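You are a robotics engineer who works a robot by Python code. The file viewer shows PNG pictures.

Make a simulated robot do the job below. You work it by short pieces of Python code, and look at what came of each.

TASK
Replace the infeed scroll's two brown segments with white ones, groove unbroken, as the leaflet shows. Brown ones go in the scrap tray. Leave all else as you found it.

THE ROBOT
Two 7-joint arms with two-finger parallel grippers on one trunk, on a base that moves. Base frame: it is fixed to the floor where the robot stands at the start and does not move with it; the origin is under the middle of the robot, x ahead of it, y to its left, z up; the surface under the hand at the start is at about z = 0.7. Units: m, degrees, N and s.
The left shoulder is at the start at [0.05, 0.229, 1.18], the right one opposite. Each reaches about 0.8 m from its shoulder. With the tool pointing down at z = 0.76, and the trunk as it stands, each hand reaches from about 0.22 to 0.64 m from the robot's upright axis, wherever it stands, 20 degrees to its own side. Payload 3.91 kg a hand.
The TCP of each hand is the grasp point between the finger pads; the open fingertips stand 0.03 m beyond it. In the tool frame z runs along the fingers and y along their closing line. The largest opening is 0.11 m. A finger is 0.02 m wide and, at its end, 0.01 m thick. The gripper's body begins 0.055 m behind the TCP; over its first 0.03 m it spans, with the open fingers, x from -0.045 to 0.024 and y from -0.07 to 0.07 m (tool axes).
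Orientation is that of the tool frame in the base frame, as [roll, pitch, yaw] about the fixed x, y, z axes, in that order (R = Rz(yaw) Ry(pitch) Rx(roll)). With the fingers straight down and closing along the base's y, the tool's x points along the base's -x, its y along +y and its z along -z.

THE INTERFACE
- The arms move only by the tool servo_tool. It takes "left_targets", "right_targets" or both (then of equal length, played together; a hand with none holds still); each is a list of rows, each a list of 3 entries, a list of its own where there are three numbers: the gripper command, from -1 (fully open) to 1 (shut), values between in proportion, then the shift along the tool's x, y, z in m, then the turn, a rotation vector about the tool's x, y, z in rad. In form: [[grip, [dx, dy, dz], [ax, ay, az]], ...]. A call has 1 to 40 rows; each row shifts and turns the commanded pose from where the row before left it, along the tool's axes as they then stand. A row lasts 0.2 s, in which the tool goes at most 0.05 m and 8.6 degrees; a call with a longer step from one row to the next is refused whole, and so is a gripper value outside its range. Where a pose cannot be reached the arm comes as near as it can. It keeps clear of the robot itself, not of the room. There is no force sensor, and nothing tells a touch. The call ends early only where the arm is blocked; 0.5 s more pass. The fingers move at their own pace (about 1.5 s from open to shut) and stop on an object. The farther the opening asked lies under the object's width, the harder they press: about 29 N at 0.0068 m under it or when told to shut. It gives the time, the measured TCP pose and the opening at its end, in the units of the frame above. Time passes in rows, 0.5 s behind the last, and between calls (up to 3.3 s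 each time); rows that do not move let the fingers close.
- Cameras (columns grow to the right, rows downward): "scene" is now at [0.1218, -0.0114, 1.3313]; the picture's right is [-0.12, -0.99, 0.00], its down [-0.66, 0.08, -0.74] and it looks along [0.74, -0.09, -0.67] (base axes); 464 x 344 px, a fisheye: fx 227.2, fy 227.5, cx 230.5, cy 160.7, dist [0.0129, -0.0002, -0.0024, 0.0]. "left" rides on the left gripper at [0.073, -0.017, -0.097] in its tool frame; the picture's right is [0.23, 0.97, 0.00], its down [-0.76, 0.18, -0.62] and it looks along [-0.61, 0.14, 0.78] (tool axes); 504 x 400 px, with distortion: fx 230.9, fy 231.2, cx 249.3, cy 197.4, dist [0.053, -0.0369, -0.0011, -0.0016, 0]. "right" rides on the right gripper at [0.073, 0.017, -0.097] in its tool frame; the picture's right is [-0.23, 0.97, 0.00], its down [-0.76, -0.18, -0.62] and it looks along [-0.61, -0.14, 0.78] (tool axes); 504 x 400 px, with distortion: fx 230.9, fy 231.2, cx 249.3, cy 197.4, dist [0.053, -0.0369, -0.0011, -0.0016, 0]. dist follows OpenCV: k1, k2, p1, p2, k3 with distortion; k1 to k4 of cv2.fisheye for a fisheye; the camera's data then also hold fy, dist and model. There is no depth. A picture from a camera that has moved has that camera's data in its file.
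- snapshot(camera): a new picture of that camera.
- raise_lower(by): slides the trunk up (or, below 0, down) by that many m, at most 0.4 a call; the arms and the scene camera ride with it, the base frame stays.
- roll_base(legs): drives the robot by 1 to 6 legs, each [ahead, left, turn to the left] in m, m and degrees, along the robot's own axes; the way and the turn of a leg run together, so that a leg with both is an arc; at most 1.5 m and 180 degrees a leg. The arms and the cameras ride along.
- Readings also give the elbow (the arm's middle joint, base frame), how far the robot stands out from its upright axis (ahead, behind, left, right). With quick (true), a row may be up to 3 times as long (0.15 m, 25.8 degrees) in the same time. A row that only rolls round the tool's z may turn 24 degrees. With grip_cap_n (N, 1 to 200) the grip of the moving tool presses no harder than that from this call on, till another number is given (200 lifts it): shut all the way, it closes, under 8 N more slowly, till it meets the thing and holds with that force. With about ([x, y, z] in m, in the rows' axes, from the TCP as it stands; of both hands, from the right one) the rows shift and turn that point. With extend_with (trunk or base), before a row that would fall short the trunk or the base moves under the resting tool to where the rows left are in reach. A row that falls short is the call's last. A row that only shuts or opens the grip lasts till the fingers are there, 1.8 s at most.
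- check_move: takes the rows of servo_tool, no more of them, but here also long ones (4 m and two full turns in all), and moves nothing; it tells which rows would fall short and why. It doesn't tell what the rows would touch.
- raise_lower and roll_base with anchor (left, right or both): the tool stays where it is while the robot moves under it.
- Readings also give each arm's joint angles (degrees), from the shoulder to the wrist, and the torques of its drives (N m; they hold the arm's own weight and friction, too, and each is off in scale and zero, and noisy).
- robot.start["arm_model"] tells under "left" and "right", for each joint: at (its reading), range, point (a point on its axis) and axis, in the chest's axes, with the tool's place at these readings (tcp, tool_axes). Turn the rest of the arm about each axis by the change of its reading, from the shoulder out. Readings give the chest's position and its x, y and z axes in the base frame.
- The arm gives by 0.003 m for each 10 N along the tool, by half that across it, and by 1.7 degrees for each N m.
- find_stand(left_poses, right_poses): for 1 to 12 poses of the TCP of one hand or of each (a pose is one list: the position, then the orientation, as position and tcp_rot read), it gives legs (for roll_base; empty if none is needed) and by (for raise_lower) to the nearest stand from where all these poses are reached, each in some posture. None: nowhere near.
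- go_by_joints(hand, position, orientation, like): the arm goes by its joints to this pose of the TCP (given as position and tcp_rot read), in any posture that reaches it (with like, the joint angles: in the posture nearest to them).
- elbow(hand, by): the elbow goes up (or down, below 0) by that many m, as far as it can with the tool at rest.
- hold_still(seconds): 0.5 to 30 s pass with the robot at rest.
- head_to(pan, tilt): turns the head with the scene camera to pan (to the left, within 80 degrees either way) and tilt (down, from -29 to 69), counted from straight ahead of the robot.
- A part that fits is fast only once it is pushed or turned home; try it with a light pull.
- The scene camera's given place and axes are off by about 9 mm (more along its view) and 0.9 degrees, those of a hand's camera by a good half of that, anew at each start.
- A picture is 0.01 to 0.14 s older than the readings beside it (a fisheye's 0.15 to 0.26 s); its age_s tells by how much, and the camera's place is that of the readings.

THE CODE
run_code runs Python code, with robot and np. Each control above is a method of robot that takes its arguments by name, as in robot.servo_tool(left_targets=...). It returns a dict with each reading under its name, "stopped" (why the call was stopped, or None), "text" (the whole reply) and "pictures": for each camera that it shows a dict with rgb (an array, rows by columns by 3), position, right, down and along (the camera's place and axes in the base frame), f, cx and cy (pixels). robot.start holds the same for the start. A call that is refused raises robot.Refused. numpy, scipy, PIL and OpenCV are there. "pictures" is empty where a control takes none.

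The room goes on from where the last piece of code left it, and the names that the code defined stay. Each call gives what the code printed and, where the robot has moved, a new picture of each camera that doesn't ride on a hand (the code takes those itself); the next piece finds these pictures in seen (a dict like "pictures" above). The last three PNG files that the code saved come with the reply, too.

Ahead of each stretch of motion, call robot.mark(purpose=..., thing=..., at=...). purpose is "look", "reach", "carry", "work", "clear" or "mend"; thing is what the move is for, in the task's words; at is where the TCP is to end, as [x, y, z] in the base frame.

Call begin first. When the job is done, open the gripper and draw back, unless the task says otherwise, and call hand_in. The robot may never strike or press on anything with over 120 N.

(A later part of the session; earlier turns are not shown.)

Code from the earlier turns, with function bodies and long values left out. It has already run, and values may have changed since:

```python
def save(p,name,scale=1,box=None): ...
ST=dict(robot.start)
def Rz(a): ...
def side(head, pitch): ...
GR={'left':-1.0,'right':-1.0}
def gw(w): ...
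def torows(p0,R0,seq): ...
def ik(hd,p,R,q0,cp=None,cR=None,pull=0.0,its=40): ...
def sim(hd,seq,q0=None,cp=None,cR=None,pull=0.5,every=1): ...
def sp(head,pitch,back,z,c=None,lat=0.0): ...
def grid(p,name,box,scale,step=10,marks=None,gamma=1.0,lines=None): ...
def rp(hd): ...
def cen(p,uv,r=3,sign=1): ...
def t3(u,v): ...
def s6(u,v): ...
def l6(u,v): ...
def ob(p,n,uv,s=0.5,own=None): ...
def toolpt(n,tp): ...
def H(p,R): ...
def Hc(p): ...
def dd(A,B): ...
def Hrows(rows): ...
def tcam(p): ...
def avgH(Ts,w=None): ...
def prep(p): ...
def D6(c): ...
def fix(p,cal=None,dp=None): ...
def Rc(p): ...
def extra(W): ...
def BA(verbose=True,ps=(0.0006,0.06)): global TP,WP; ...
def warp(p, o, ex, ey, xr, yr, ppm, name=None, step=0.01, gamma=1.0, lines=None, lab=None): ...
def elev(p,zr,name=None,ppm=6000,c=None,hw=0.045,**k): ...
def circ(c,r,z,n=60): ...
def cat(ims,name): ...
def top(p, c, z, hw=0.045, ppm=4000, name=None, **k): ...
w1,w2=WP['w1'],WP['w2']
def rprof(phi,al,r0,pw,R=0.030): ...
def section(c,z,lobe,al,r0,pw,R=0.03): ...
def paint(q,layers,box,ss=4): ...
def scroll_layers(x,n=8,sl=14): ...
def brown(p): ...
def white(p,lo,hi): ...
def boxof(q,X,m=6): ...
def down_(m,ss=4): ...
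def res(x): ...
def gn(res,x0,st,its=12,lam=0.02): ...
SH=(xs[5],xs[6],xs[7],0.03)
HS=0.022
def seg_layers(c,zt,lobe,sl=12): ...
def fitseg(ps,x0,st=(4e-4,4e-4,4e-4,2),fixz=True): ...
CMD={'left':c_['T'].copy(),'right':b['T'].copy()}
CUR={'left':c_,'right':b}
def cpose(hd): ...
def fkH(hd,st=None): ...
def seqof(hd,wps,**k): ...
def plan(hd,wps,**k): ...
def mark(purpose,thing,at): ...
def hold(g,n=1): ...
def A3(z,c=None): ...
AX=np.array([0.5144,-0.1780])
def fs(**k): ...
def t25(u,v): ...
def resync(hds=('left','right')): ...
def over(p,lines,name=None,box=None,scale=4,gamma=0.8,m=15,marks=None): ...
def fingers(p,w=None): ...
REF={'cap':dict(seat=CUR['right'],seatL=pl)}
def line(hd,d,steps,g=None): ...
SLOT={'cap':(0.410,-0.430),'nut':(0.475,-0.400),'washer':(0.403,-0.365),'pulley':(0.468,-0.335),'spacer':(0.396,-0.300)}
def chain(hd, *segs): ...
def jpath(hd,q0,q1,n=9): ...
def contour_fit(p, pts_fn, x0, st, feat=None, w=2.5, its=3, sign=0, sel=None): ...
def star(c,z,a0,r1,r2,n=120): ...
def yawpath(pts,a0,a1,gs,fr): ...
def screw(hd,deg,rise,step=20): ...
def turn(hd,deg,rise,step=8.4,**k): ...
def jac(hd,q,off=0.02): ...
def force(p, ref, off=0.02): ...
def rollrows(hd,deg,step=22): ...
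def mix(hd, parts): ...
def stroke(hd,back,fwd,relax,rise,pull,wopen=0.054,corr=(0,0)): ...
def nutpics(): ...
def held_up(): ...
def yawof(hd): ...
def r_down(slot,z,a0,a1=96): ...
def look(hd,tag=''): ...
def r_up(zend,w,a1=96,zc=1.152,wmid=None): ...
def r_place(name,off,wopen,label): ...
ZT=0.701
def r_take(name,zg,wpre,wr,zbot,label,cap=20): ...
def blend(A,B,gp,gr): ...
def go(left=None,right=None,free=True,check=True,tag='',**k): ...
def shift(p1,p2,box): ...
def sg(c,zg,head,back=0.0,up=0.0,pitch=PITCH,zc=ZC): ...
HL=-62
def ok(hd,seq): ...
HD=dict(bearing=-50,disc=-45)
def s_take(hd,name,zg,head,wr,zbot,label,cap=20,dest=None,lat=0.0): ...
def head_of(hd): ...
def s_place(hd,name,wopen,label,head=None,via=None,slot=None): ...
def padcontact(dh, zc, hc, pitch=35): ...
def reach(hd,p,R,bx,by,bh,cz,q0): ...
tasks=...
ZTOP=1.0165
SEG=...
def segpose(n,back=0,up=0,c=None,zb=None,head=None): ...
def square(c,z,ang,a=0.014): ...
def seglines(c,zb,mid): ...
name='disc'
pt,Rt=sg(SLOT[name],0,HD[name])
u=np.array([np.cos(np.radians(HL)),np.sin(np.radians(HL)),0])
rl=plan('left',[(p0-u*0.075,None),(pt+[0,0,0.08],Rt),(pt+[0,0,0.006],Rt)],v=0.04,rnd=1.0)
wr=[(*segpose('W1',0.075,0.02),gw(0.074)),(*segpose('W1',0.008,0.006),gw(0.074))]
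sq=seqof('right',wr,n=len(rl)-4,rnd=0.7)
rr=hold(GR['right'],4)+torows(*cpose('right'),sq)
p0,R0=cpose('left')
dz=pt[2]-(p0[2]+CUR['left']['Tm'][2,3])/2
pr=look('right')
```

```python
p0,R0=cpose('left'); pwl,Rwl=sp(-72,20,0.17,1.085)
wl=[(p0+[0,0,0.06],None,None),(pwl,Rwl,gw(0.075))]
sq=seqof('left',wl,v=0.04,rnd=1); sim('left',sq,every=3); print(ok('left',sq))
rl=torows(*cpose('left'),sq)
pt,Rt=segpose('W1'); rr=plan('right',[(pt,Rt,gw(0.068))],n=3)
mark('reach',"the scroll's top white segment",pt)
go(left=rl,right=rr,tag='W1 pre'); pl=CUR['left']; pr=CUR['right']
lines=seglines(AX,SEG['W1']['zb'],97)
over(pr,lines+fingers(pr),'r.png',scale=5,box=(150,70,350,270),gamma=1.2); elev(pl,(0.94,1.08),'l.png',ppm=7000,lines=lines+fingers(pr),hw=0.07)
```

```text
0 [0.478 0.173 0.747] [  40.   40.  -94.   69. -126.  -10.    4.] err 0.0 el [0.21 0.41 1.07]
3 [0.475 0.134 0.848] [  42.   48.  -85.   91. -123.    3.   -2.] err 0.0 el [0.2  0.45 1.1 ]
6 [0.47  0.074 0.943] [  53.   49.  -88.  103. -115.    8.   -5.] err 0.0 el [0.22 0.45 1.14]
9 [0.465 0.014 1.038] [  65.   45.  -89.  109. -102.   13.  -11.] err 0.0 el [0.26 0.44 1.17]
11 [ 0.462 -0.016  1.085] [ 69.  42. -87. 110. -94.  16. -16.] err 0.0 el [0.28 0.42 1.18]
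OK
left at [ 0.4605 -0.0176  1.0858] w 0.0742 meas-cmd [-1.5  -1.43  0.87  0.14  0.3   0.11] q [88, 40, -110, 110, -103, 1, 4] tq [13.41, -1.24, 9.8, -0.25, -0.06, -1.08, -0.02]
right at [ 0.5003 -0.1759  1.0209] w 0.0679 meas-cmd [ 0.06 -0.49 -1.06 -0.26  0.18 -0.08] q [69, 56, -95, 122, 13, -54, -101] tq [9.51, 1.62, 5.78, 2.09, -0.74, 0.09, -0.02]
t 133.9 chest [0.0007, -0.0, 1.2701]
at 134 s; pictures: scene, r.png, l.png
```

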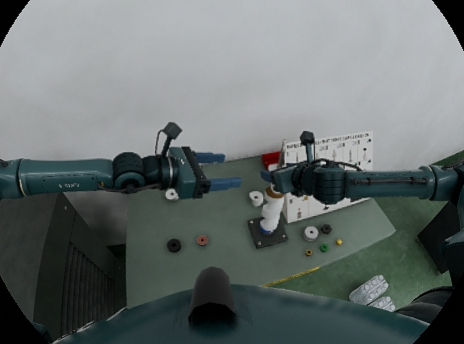

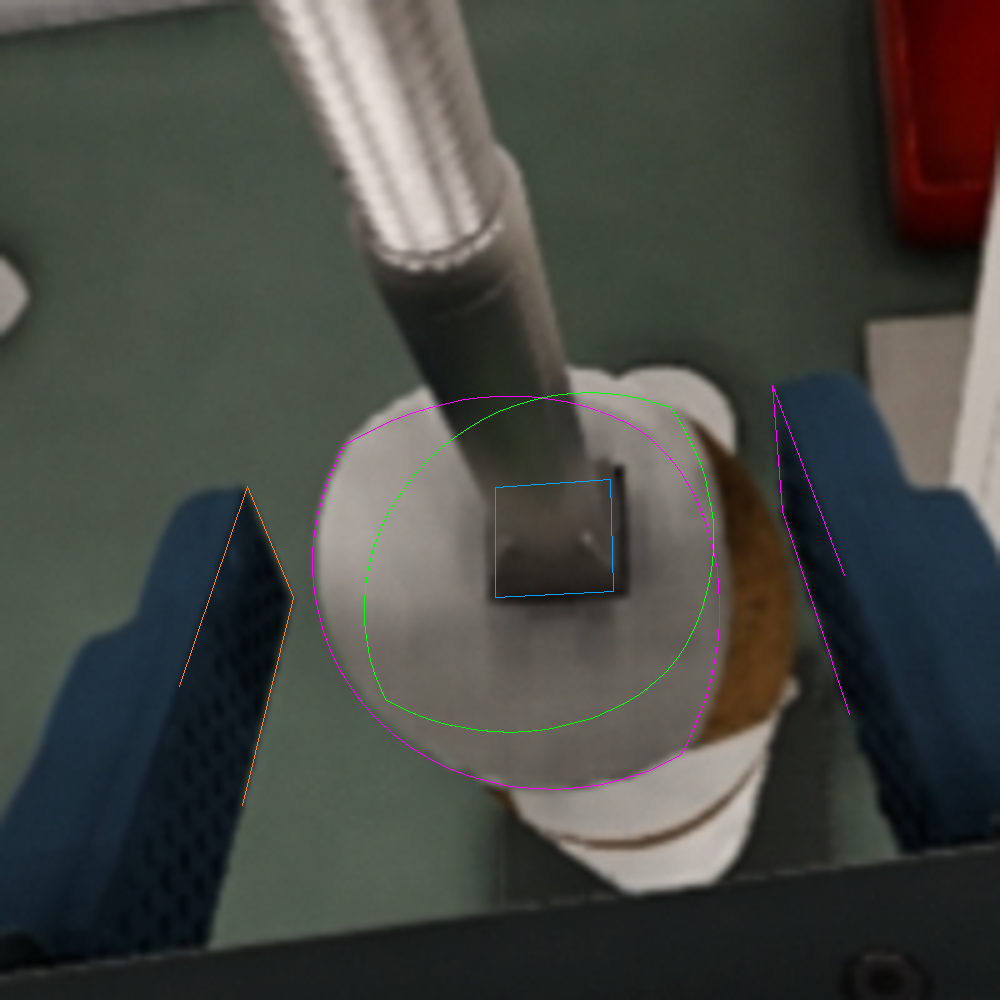

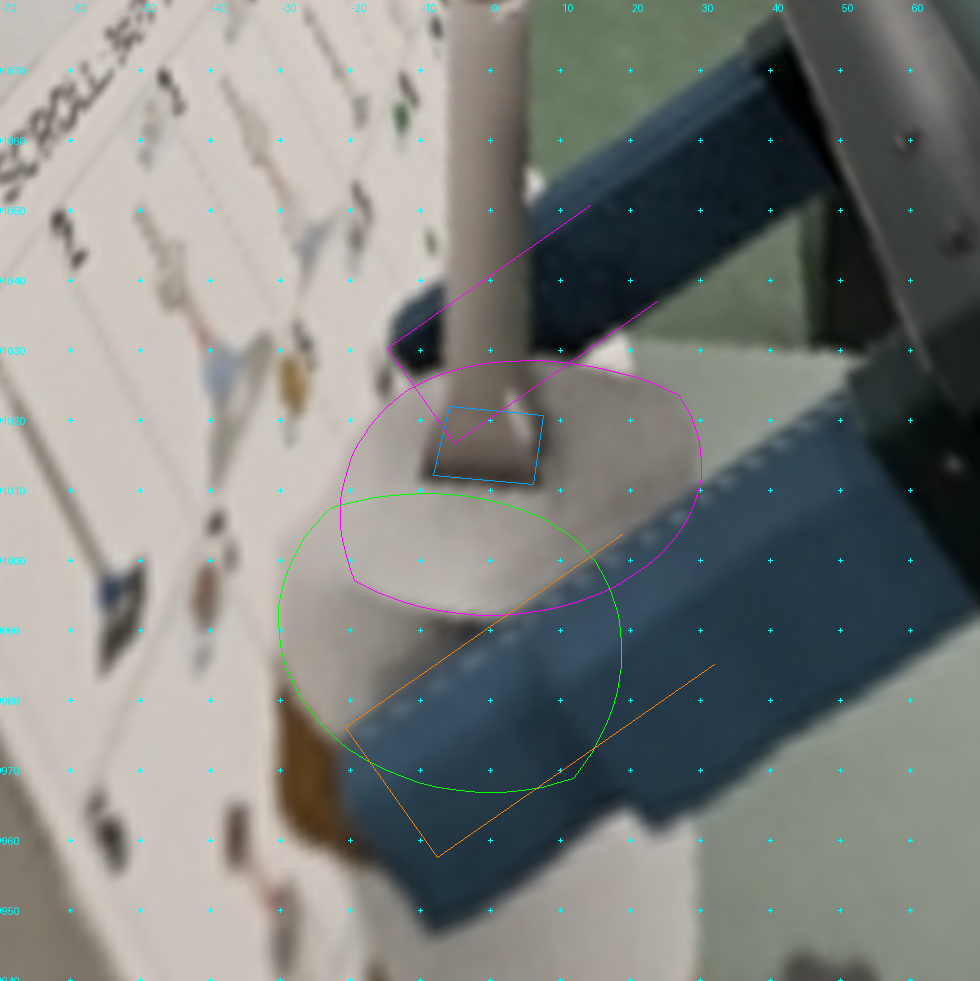

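```python
def seg_grip(hd,n,lat=0.0,dz=0.0,cap=16):
    oth='right' if hd=='left' else 'left'; pt,Rt=segpose(n); pt=pt+Rt[:,1]*lat+[0,0,dz]; pre=REF[n]['pre']=CUR[hd]
    d=pt-(CMD[hd][:3,3]+pre['Tm'][:3,3])/2; rows=[]
    if np.linalg.norm(d)>0.0006: rows=torows(*cpose(hd),[(cpose(hd)[0]+d,cpose(hd)[1],GR[hd])])
    go(**{hd:rows+hold(1.0)},tag=n+' grip',grip_cap_n=cap,free=False); p=REF[n]['seat']=CUR[hd]; REF[n]['seatO']=look(oth)
    print('force',force(p,pre)); assert 0.043<ST[hd+'_grip_width']<0.053
    REF[n]['off']=(p['Tm'][2,3]+CMD[hd][2,3])/2-SEG[n]['zb']
seg_grip('right','W1',lat=0.0006)
mark('carry',"the scroll's top white segment",(0.445,-0.535,0.73))
go(right=line('right',(0,0,1),[0.005,0.011,0.014]),tag='W1 lift',free=False); pr=CUR['right']; pl=look('left'); REF['W1']['lift']=pr
print(force(pr,REF['W1']['pre']))
cat([over(p,[],None,scale=4.5,box=(165,100,335,250),gamma=1.2) for p in(REF['W1']['seat'],pr)],'r.png')
cat([elev(p,(0.94,1.08),None,ppm=6500,hw=0.055) for p in(REF['W1']['seatO'],pl)],'l.png')
```

```text
right at [ 0.5004 -0.1761  1.0219] w 0.0486 meas-cmd [-0.4  -0.14  1.25 -0.22  0.2  -0.16] q [70, 57, -95, 122, 13, -54, -101] tq [9.35, 1.31, 5.87, 1.98, -0.75, 0.15, -0.02]
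t 135.3 chest [0.0007, -0.0001, 1.2701]
force [ 0.8  0.5 -0.5]
right at [ 0.5004 -0.1761  1.0519] w 0.0486 meas-cmd [ 1.49 -1.47  1.42 -0.29  0.24 -0.26] q [74, 58, -94, 124, 19, -56, -104] tq [9.57, 1.23, 6.27, 1.56, -0.95, 0.16, -0.02]
t 136.3 chest [0.0007, -0.0, 1.2701]
[ 2.7  0.7 -0.5]
at 136 s; pictures: scene, r.png, l.png
```

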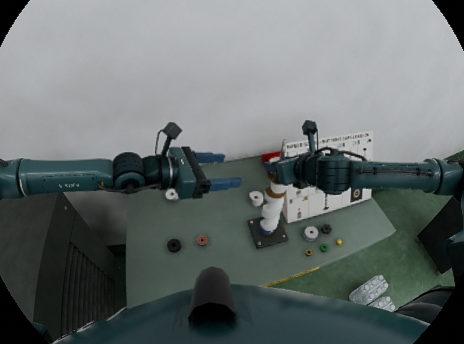

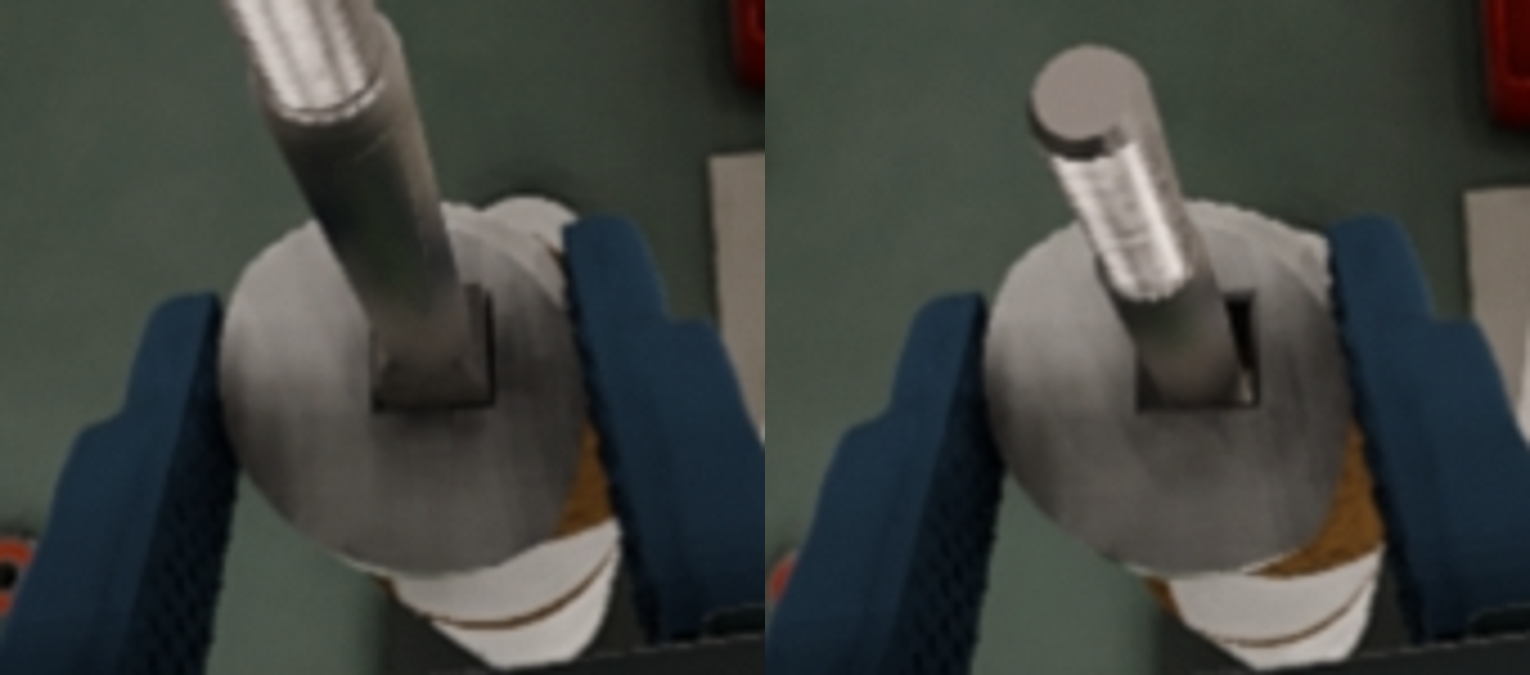

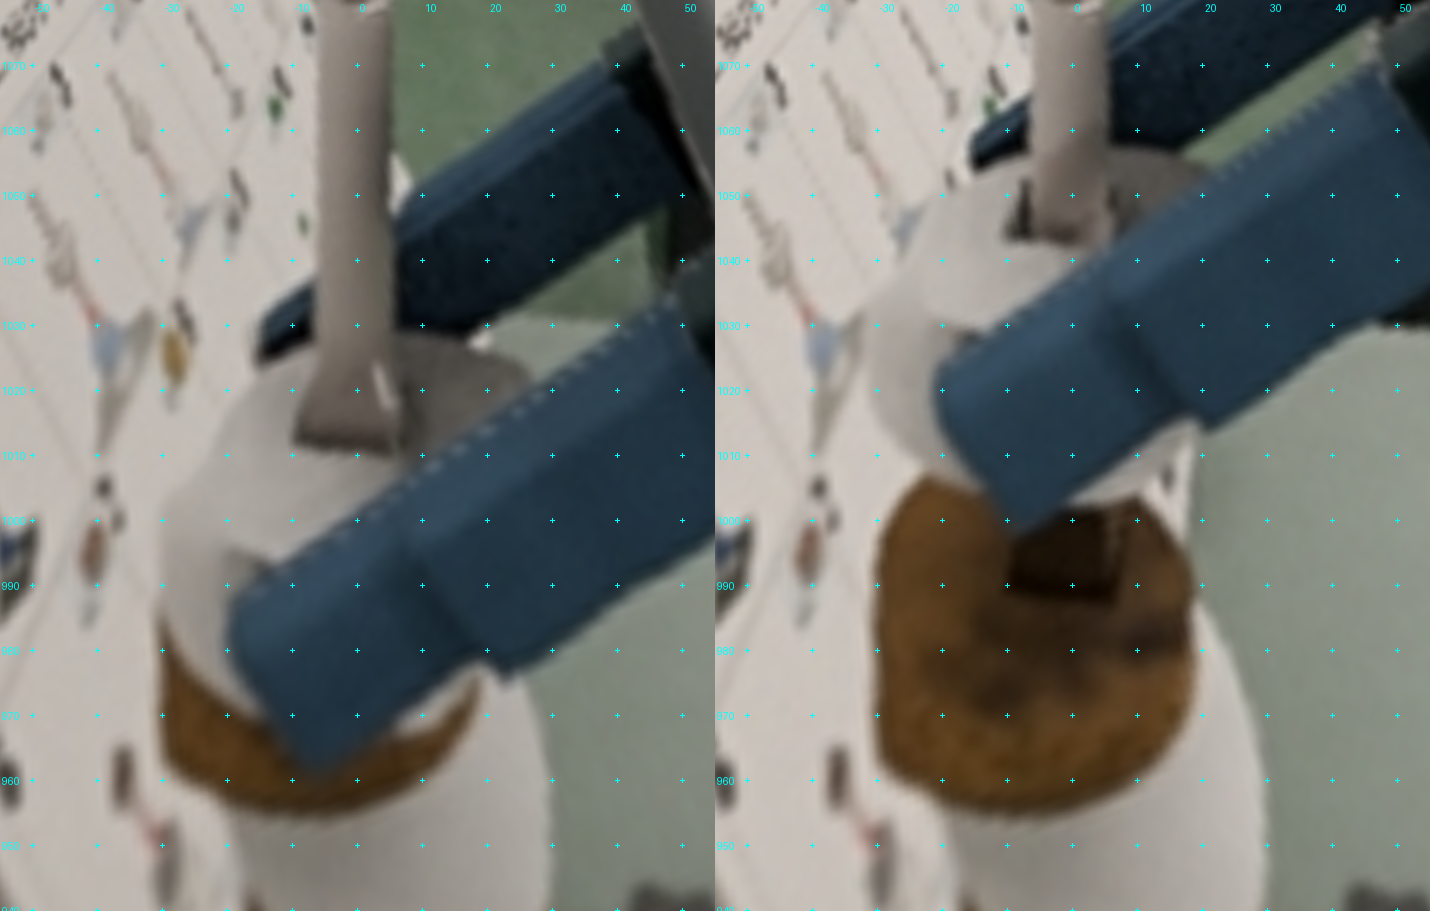

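```python
SLOT['W1']=(0.465,-0.535)
p0,R0=cpose('right')
for hh in(14,0,-15):
    pt,Rt=segpose('W1',c=SLOT['W1'],zb=ZT,head=hh)
    wps=[(p0+[0,0,0.097],None),(p0+[-0.025,-0.085,0.097],None),(pt+[0,0,0.08],Rt),(pt,Rt),(pt+[0,0,0.08],Rt),segpose('W2',0.07,0.02),segpose('W2')]
    sq=seqof('right',wps,v=0.042); print(hh,len(sq),ok('right',sq))
    if hh==14: sim('right',sq,every=3)
```

```text
14 31 OK
0 [ 0.5   -0.176  1.072] [  76.   59.  -92.  126.   22.  -57. -105.] err 0.0 el [ 0.22 -0.48  1.23]
3 [ 0.487 -0.22   1.149] [  85.   70.  -88.  132.   41.  -56. -117.] err 0.0 el [ 0.18 -0.51  1.26]
6 [ 0.471 -0.311  1.087] [  78.   86.  -93.  128.   35.  -36. -124.] err 0.0 el [ 0.09 -0.54  1.26]
9 [ 0.464 -0.387  0.991] [  65.   88.  -98.  113.    9.  -15. -106.] err 0.0 el [ 0.08 -0.54  1.25]
12 [ 0.457 -0.463  0.895] [  40.   81.  -86.   91. -101.  -10.    1.] err 0.1 el [ 0.1  -0.53  1.22]
15 [ 0.451 -0.532  0.797] [  42.   65. -103.   56. -126.  -31.   33.] err 0.0 el [ 0.15 -0.5   1.16]
18 [ 0.451 -0.532  0.782] [  40.   62. -103.   51. -125.  -33.   34.] err 0.0 el [ 0.15 -0.49  1.14]
21 [ 0.447 -0.45   0.858] [  39.   77.  -91.   87. -102.  -15.   -0.] err 0.0 el [ 0.11 -0.53  1.2 ]
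24 [ 0.442 -0.345  0.92 ] [  58.   80. -105.  111.  -33.  -19.  -69.] err 0.0 el [ 0.11 -0.53  1.23]
27 [ 0.437 -0.24   0.983] [  69.   74. -107.  128.   -4.  -37.  -95.] err 0.0 el [ 0.15 -0.52  1.23]
30 [ 0.501 -0.19   0.978] [  70.   59. -104.  116.    5.  -39.  -98.] err 0.0 el [ 0.22 -0.48  1.21]
0 31 OK
-15 30 OK
at 136 s; pictures: scene
```

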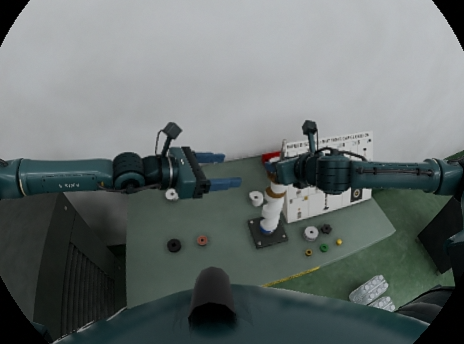

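```python
go(right=line('right',(0,0,1),[0.015,0.028,0.03,0.023]),tag='W1 up'); REF['W1']['up']=CUR['right']; REF['W1']['upO']=look('left')
HD['W1']=0
def seg_place(hd,n,slot,head,via,wopen=0.07,zb=None,label=''):
    pt,Rt=segpose(n,c=slot,zb=ZT,head=head); pt[2]=(ZT if zb is None else zb)+REF[n]['off']
    go(**{hd:plan(hd,via+[(pt+[0,0,0.08],Rt),(pt+[0,0,0.006],Rt)],v=0.04,rnd=1.0)},tag=n+' low'); REF[n]['low']=CUR[hd]
    p0,R0=cpose(hd); dz=pt[2]-(p0[2]+CUR[hd]['Tm'][2,3])/2
    go(**{hd:plan(hd,[(p0+[0,0,dz],None)],n=2)+hold(GR[hd])+hold(gw(wopen))},tag=n+' free'); REF[n]['free']=CUR[hd]
    mark('clear',label,pt+[0,0,0.06])
    cat([over(REF[n][k],[],None,scale=4.5,box=(165,100,335,250),gamma=1) for k in('low','free')],'t.png')
p0,R0=cpose('right')
seg_place('right','W1',SLOT['W1'],0,[(p0+[-0.025,-0.085,0],None)],label="the scroll's top white segment")
over(REF['W1']['up'],[],'r.png',scale=4.5,box=(165,100,335,250))
```

```text
right at [ 0.5004 -0.1765  1.1494] w 0.0486 meas-cmd [ 0.06 -0.75  2.36 -0.3   0.19 -0.19] q [86, 60, -88, 129, 38, -63, -112] tq [9.09, -0.48, 6.12, 0.0, -0.9, 0.36, 0.03]
t 137.6 chest [0.0008, -0.0002, 1.2701]
right at [ 0.4532 -0.5303  0.7361] w 0.0486 meas-cmd [ 1.68 -1.54  1.41  0.14  0.09 -0.08] q [32, 54, -95, 46, -103, -27, 18] tq [6.95, 8.88, 2.98, -1.25, 0.11, -0.72, -0.06]
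t 141.1 chest [0.0008, -0.0001, 1.2705]
right at [ 0.4528 -0.5303  0.7284] w 0.0696 meas-cmd [-0.82  0.07 -1.01  0.06  0.15 -0.06] q [32, 52, -96, 43, -104, -28, 21] tq [7.4, 8.35, 2.42, -1.39, 0.05, -0.68, -0.03]
t 142.2 chest [0.0007, -0.0001, 1.2705]
at 142 s; pictures: scene, t.png, r.png
```

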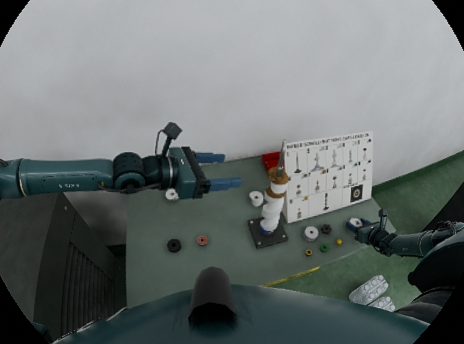

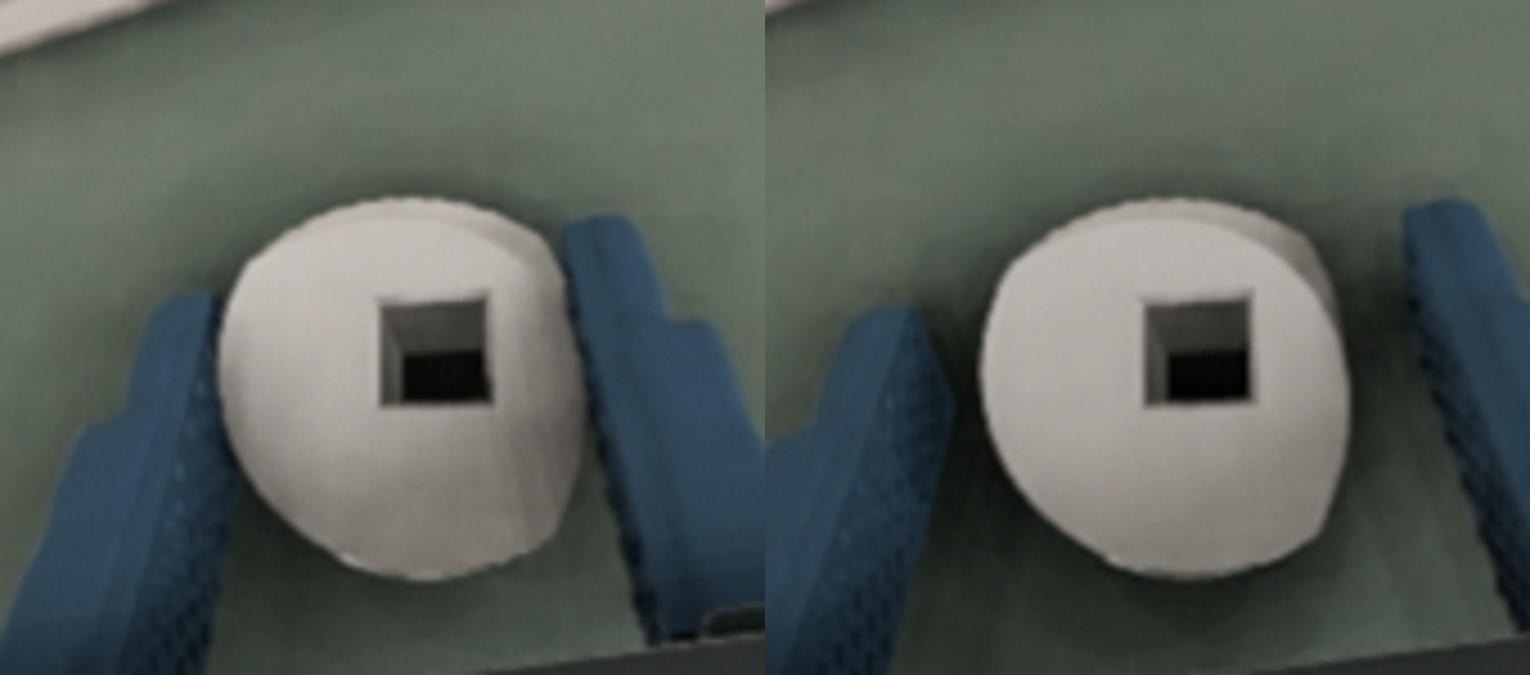

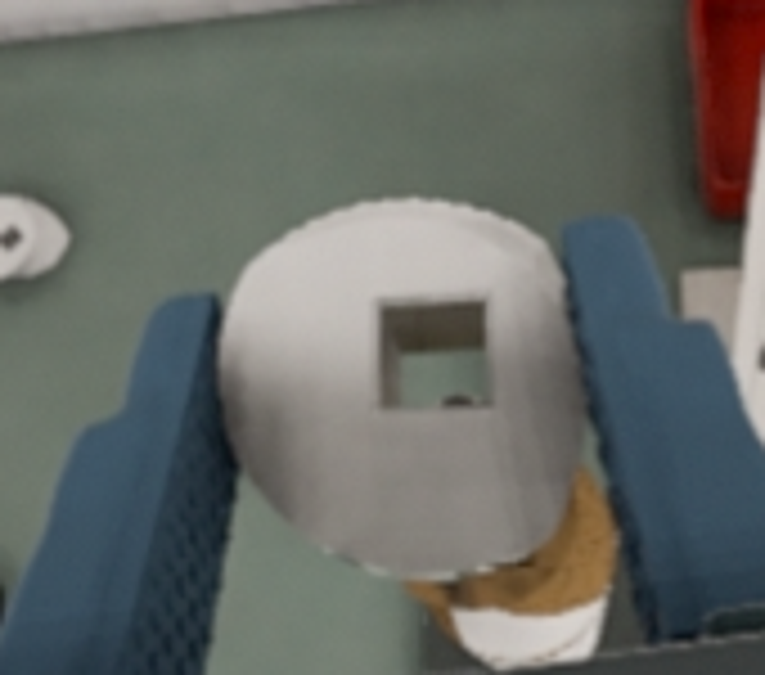

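```python
p0,R0=cpose('right'); pw,Rw=sp(38,25,0.15,1.03)
wr=[(p0+[0,0,0.06],None,None),(pw,Rw,gw(0.074))]
sq=seqof('right',wr,v=0.04,rnd=1); sim('right',sq,every=4)
rr=torows(*cpose('right'),sq)
wl=[(*segpose('B1',0.06,0.02),gw(0.074)),(*segpose('B1',0.006,0.005),gw(0.072))]
sq=seqof('left',wl,v=0.03,rnd=0.7); sim('left',sq,every=3)
mark('reach',"the upper brown segment",segpose('B1')[0])
go(left=torows(*cpose('left'),sq),right=rr,tag='B1 hover'); pl=CUR['left']; pr=CUR['right']; REF['B1']=dict(hover=pl)
lines=seglines(AX,SEG['B1']['zb'],7)
over(pl,lines+fingers(pl),'l.png',scale=5,box=(150,70,350,270),gamma=0.9); elev(pr,(0.92,1.06),'r.png',ppm=7000,lines=lines+fingers(pl),hw=0.07)
```

```text
0 [ 0.453 -0.53   0.747] [  32.   57.  -93.   51. -101.  -26.   14.] err 0.0 el [ 0.15 -0.48  1.11]
4 [ 0.435 -0.45   0.863] [ 33.  78. -87.  90. -87. -20. -13.] err 0.0 el [ 0.1  -0.53  1.2 ]
8 [ 0.411 -0.339  0.966] [ 37.  89. -82. 116. -83. -14. -26.] err 0.0 el [ 0.07 -0.54  1.25]
11 [ 0.396 -0.27   1.03 ] [ 39.  92. -77. 128. -68.  -7. -44.] err 0.0 el [ 0.06 -0.54  1.27]
0 [ 0.466 -0.028  1.078] [  90.   36. -113.  107. -102.    0.    4.] err 0.0 el [0.31 0.4  1.26]
3 [ 0.497 -0.094  1.029] [  82.   21. -104.   90.  -83.   16.  -17.] err 0.0 el [0.34 0.32 1.22]
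6 [ 0.515 -0.158  1.005] [  77.    8. -101.   73.  -80.   21.  -23.] err 0.0 el [0.35 0.25 1.2 ]
left at [ 0.5169 -0.1583  1.006 ] w 0.0722 meas-cmd [ 1.61 -0.28  1.19 -0.1  -0.32 -0.2 ] q [100, -6, -141, 73, -116, -14, 50] tq [15.88, 0.81, 6.97, -2.68, 0.17, -0.58, -0.03]
right at [ 0.3954 -0.2728  1.0303] w 0.0736 meas-cmd [-0.86 -2.7   0.33 -0.04 -0.23  0.16] q [38, 92, -76, 128, -74, -7, -38] tq [4.56, 5.88, 4.7, 1.95, -0.25, -0.75, 0.03]
t 145.2 chest [-0.0005, -0.0, 1.2733]
at 145 s; pictures: scene, l.png, r.png
```

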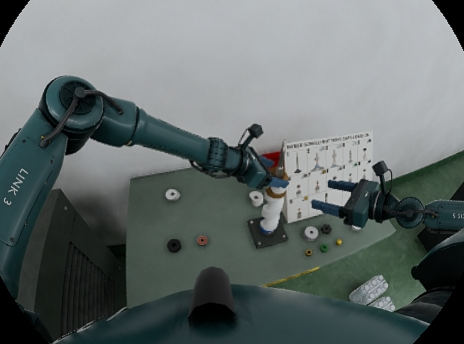

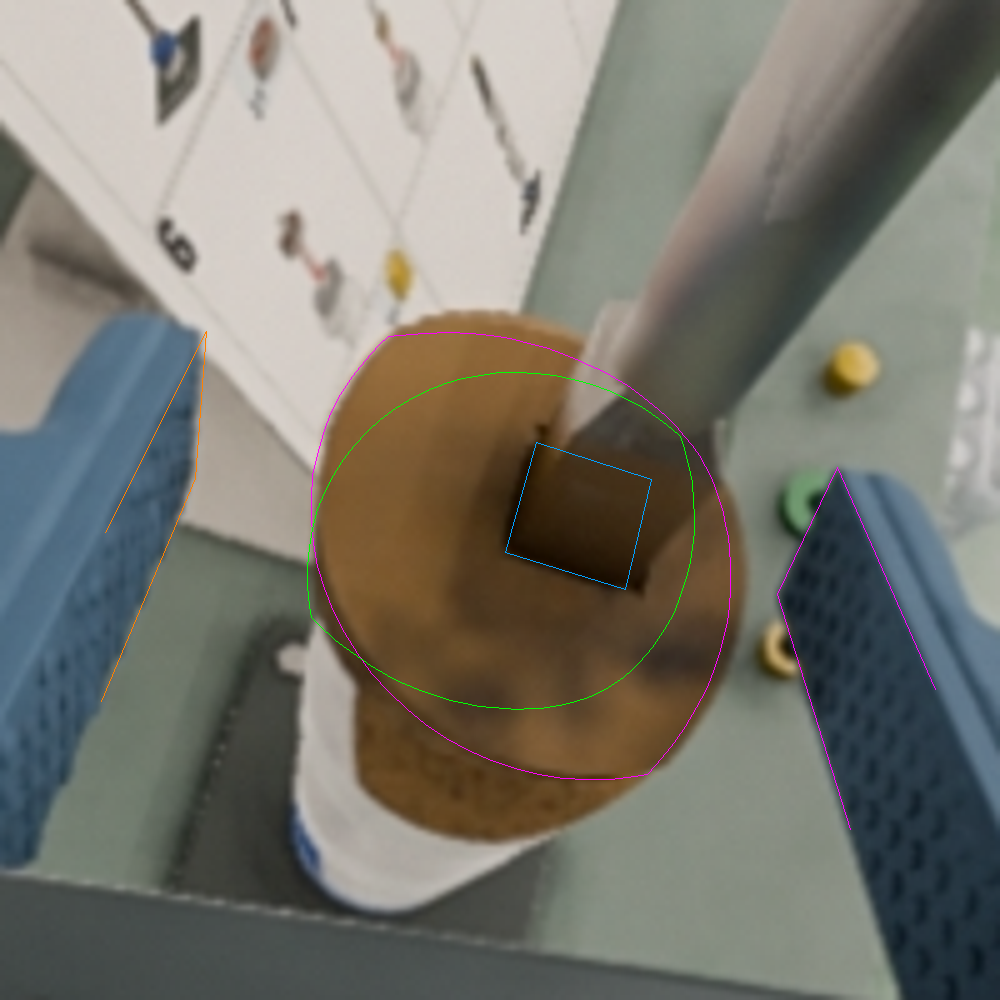

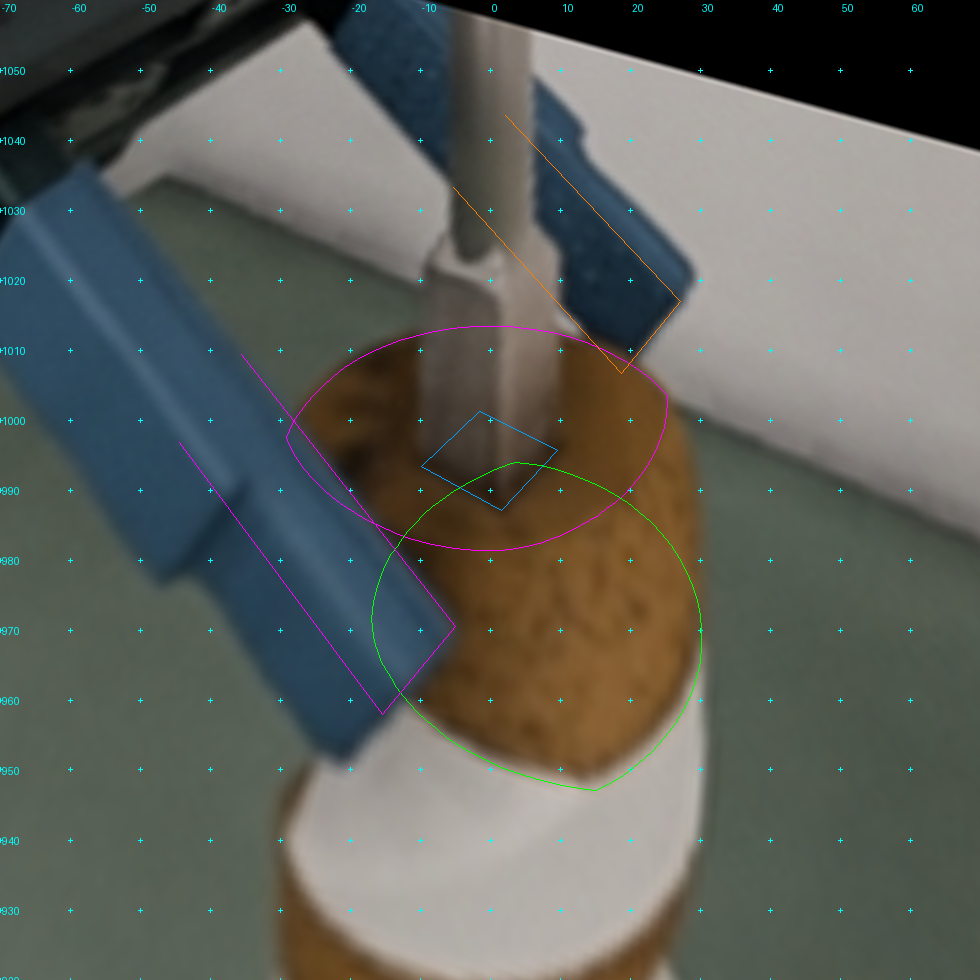

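```python
seg_grip('left','B1',lat=0.001)
mark('carry',"the upper brown segment",(0.85,-0.27,0.745))
go(left=line('left',(0,0,1),[0.005,0.012,0.018]),tag='B1 lift',free=False); pl=CUR['left']; pr=look('right')
print(force(pl,REF['B1']['pre']))
cat([over(p,[],None,scale=4.5,box=(165,100,335,250),gamma=0.9) for p in(REF['B1']['seat'],pl)],'l.png')
cat([elev(p,(0.92,1.06),None,ppm=6500,hw=0.055) for p in(REF['B1']['seatO'],pr)],'r.png')
```

```text
left at [ 0.5159 -0.1641  0.9998] w 0.0496 meas-cmd [-0.2  -0.23  0.02 -0.14 -0.04 -0.1 ] q [99, -7, -141, 71, -116, -14, 50] tq [13.82, 0.63, 5.65, -2.44, 0.02, -0.43, -0.03]
t 146.9 chest [-0.0007, 0.0002, 1.2734]
force [-0.9  0.4 -2.3]
left at [ 0.5159 -0.1641  1.0348] w 0.0494 meas-cmd [ 0.69  0.16 -0.59 -0.06  0.   -0.2 ] q [105, -7, -141, 74, -118, -15, 55] tq [16.62, 2.5, 6.91, -3.34, 0.25, -0.34, -0.03]
t 147.9 chest [-0.0002, -0.0012, 1.2741]
[1.  2.1 1.5]
at 148 s; pictures: scene, l.png, r.png
```

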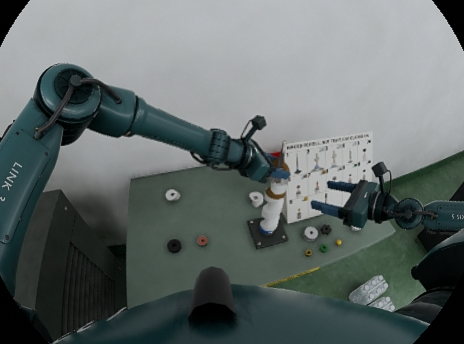

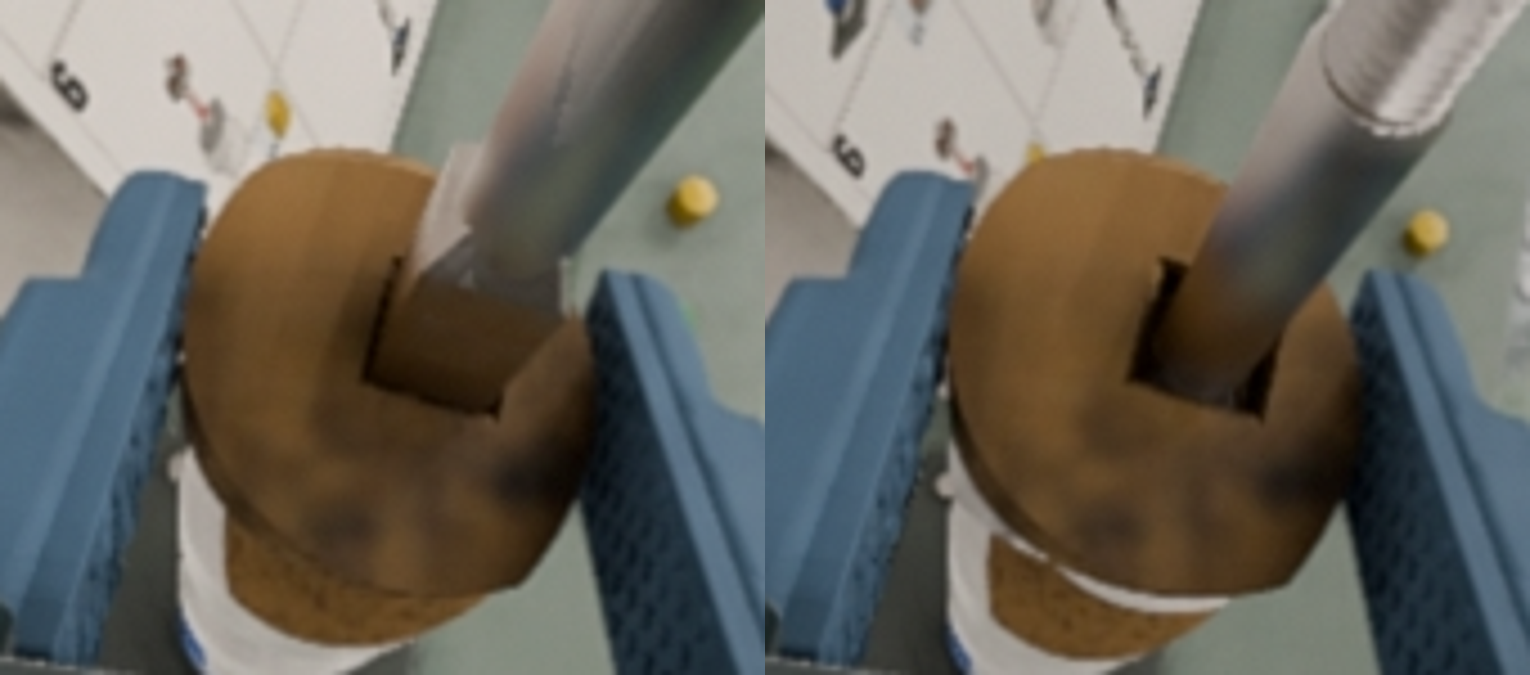

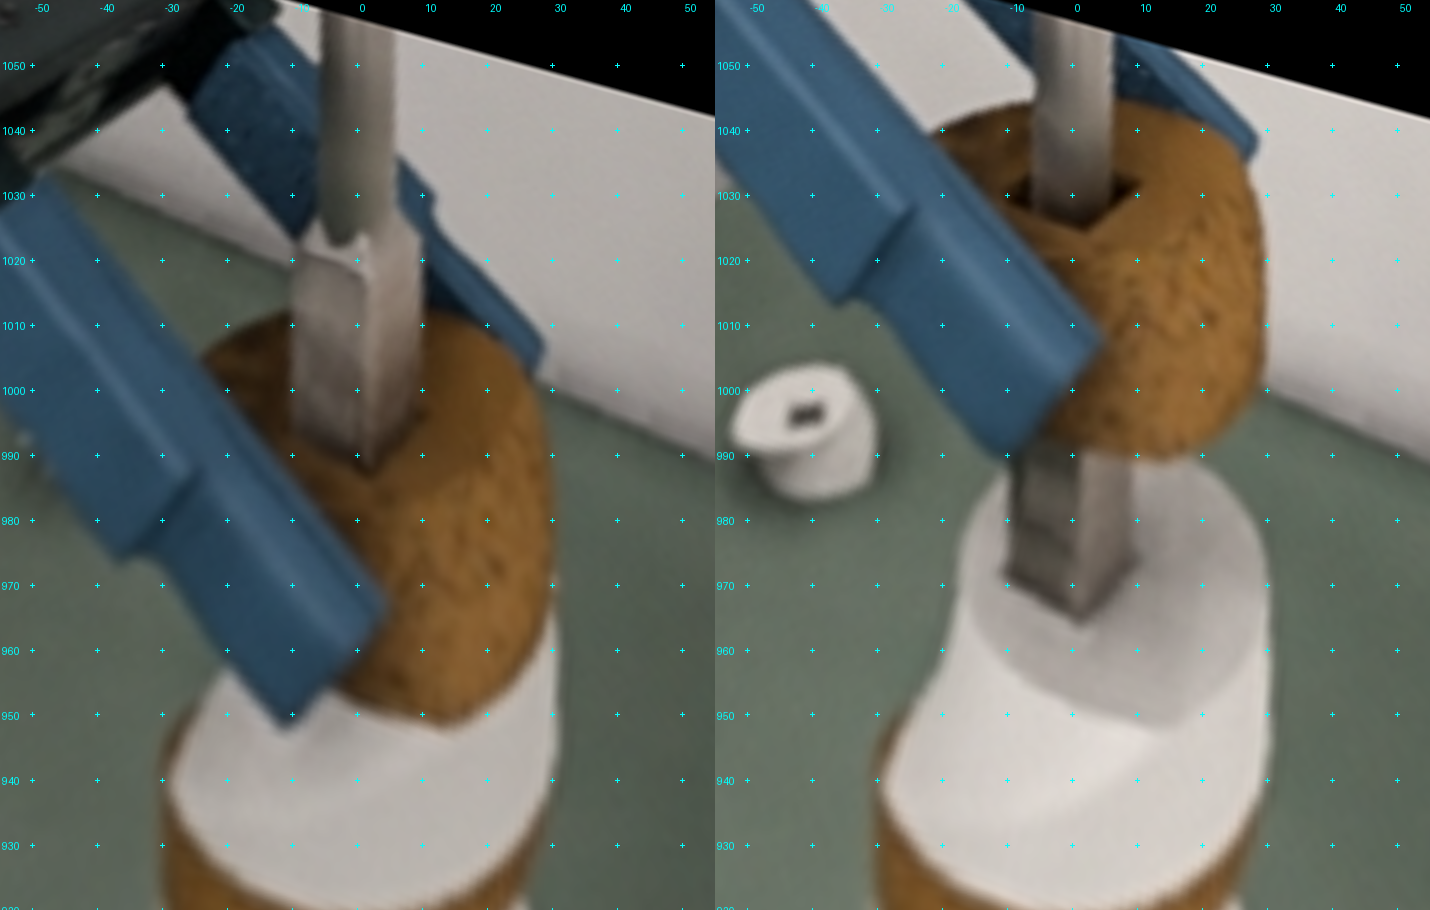

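```python
p0,R0=cpose('left')
rl,sq=chain('left',([(p0+[0,0,0.116],None)],dict(v=0.03)),([((0.54,-0.07,p0[2]+0.112),side(-68,35)),((0.60,0.0,1.03),side(-60,35))],dict(v=0.04,rnd=0.7)))
sim('left',sq,every=3)
wr=[(*segpose('W2',0.06,0.02),gw(0.074)),(*segpose('W2',0.006,0.005),gw(0.072))]
sq=seqof('right',wr,v=0.03,rnd=0.7); sim('right',sq,every=3)
rr=hold(GR['right'],7)+torows(*cpose('right'),sq); print(len(rl),len(rr))
go(left=rl,right=rr,tag='W2 hover'); pl=CUR['left']; pr=CUR['right']; REF['W2']=dict(hover=pr)
lines=seglines(AX,SEG['W2']['zb'],-83)
over(pr,lines+fingers(pr),'r.png',scale=5,box=(150,70,350,270),gamma=1.2); save(pl,'l.png',2)
```

```text
0 [ 0.516 -0.164  1.049] [ 107.   -7. -140.   76. -120.  -14.   58.] err 0.0 el [0.35 0.18 1.35]
3 [ 0.516 -0.164  1.136] [ 121.   -7. -141.   80. -127.  -19.   75.] err 0.0 el [0.32 0.18 1.42]
6 [ 0.529 -0.113  1.149] [ 122.    1. -140.   86. -131.  -15.   76.] err 0.0 el [0.32 0.22 1.43]
9 [ 0.565 -0.041  1.099] [ 114.   12. -140.   86. -133.  -11.   69.] err 0.0 el [0.33 0.28 1.38]
12 [0.6  0.   1.03] [ 102.   15. -138.   77. -134.  -11.   63.] err 0.0 el [0.35 0.3  1.32]
0 [ 0.404 -0.263  1.025] [ 43.  89. -80. 129. -30. -10. -81.] err 0.1 el [ 0.07 -0.54  1.26]
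3 [ 0.458 -0.207  0.994] [  55.   67.  -88.  126.    6.  -42. -106.] err 0.0 el [ 0.16 -0.51  1.2 ]
5 [ 0.496 -0.192  0.983] [  57.   60.  -88.  117.    9.  -41. -108.] err 0.0 el [ 0.19 -0.49  1.18]
13 13
left at [0.6009 0.0014 1.0287] w 0.0494 meas-cmd [ 1.17  1.8  -1.63  0.28  0.09  0.08] q [103, 14, -141, 77, -126, -12, 58] tq [17.23, 0.12, 7.98, -2.37, 0.22, -0.39, -0.06]
right at [ 0.4966 -0.1889  0.982 ] w 0.072 meas-cmd [ 1.29  4.2  -1.26 -0.06  0.11 -0.25] q [52, 59, -82, 117, 10, -42, -113] tq [8.15, 3.21, 5.87, 3.17, -0.69, 0.27, 0.04]
t 151.3 chest [-0.0004, -0.0002, 1.2727]
at 151 s; pictures: scene, r.png, l.png
```

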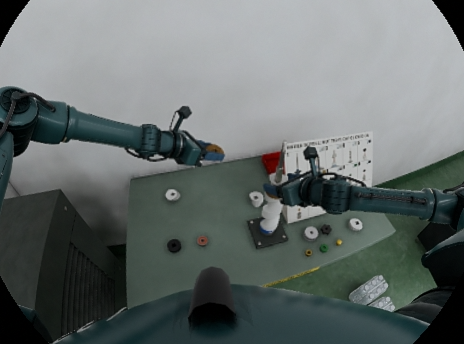

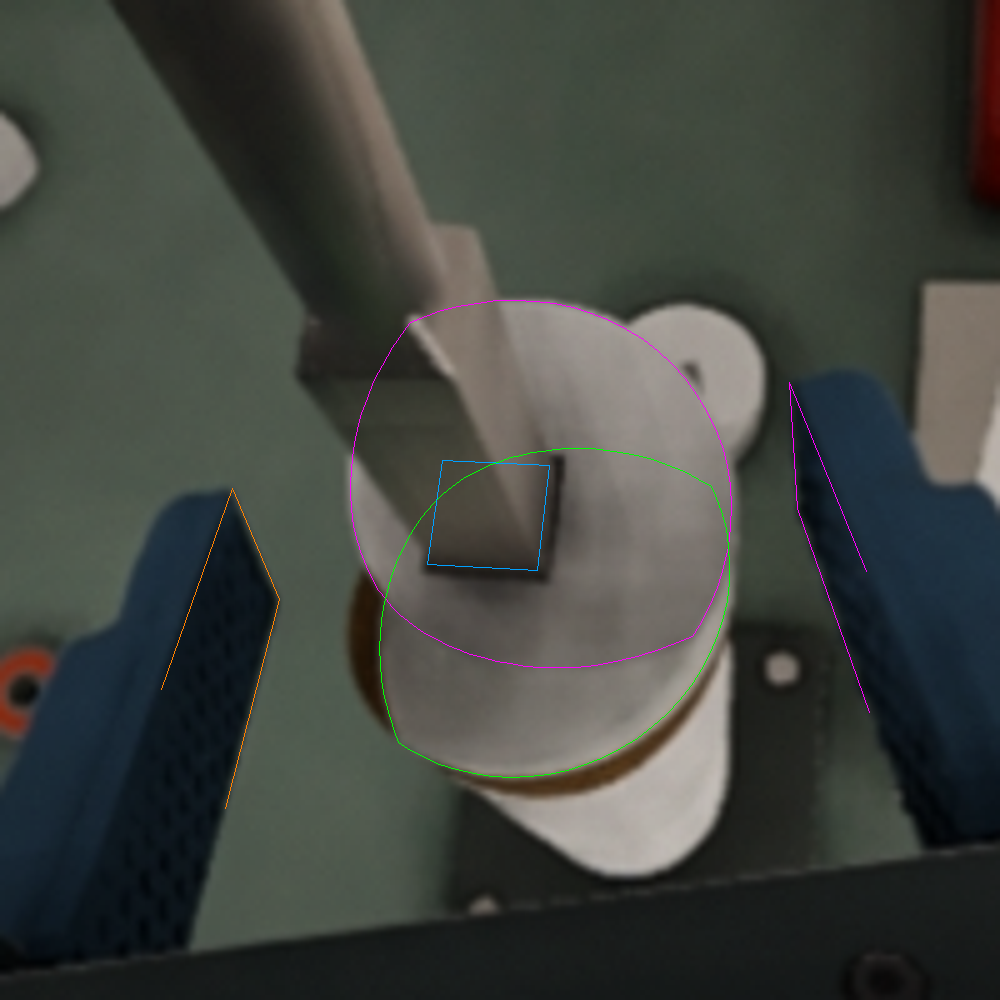

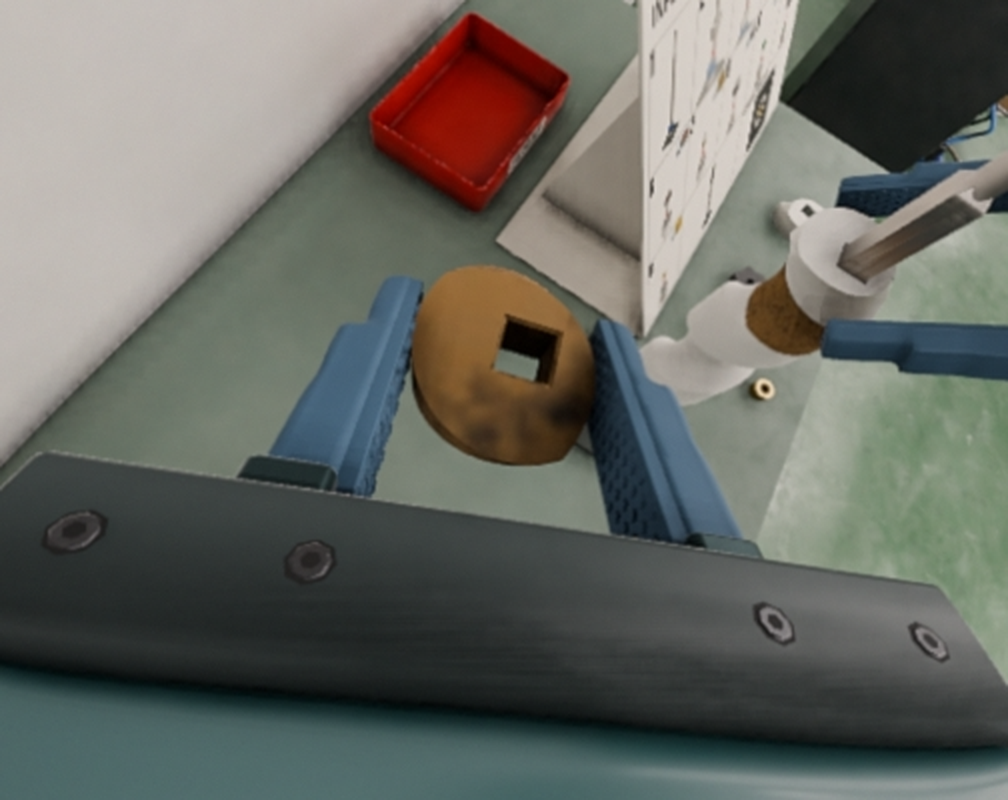

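```python
TRAYPIC=pl
mark('reach',"the middle white segment",segpose('W2')[0])
seg_grip('right','W2',lat=0.0005)
mark('carry',"the middle white segment",(0.44,-0.33,1.06))
go(right=line('right',(0,0,1),[0.005,0.012,0.018]),tag='W2 lift',free=False); pr=CUR['right']; pl=look('left'); REF['W2']['lift']=pr
print(force(pr,REF['W2']['pre']))
cat([over(p,[],None,scale=4.5,box=(165,100,335,250),gamma=1.1) for p in(REF['W2']['seat'],pr)],'r.png')
cat([elev(p,(0.88,1.04),None,ppm=6000,hw=0.055) for p in(REF['W2']['seatO'],pl)],'l.png')
grid(TRAYPIC,'t.png',(170,0,340,180),6,10,gamma=0.8)
```

```text
right at [ 0.5013 -0.1908  0.9781] w 0.0483 meas-cmd [-0.12  0.73  0.16  0.03  0.01 -0.13] q [52, 59, -82, 116, 10, -41, -113] tq [8.46, 3.37, 5.73, 2.73, -0.54, 0.3, -0.01]
t 153.1 chest [-0.0004, -0.0, 1.2726]
force [ 0.8  0.7 -1.5]
right at [ 0.5013 -0.1908  1.0131] w 0.0484 meas-cmd [ 0.13  1.56 -0.82  0.07  0.1  -0.03] q [56, 61, -81, 120, 17, -43, -116] tq [9.39, 3.67, 6.17, 2.16, -0.62, 0.27, -0.07]
t 154.2 chest [-0.0003, 0.0001, 1.2726]
[ 2.1  0.7 -1.5]
at 154 s; pictures: scene, r.png, l.png, t.png
```

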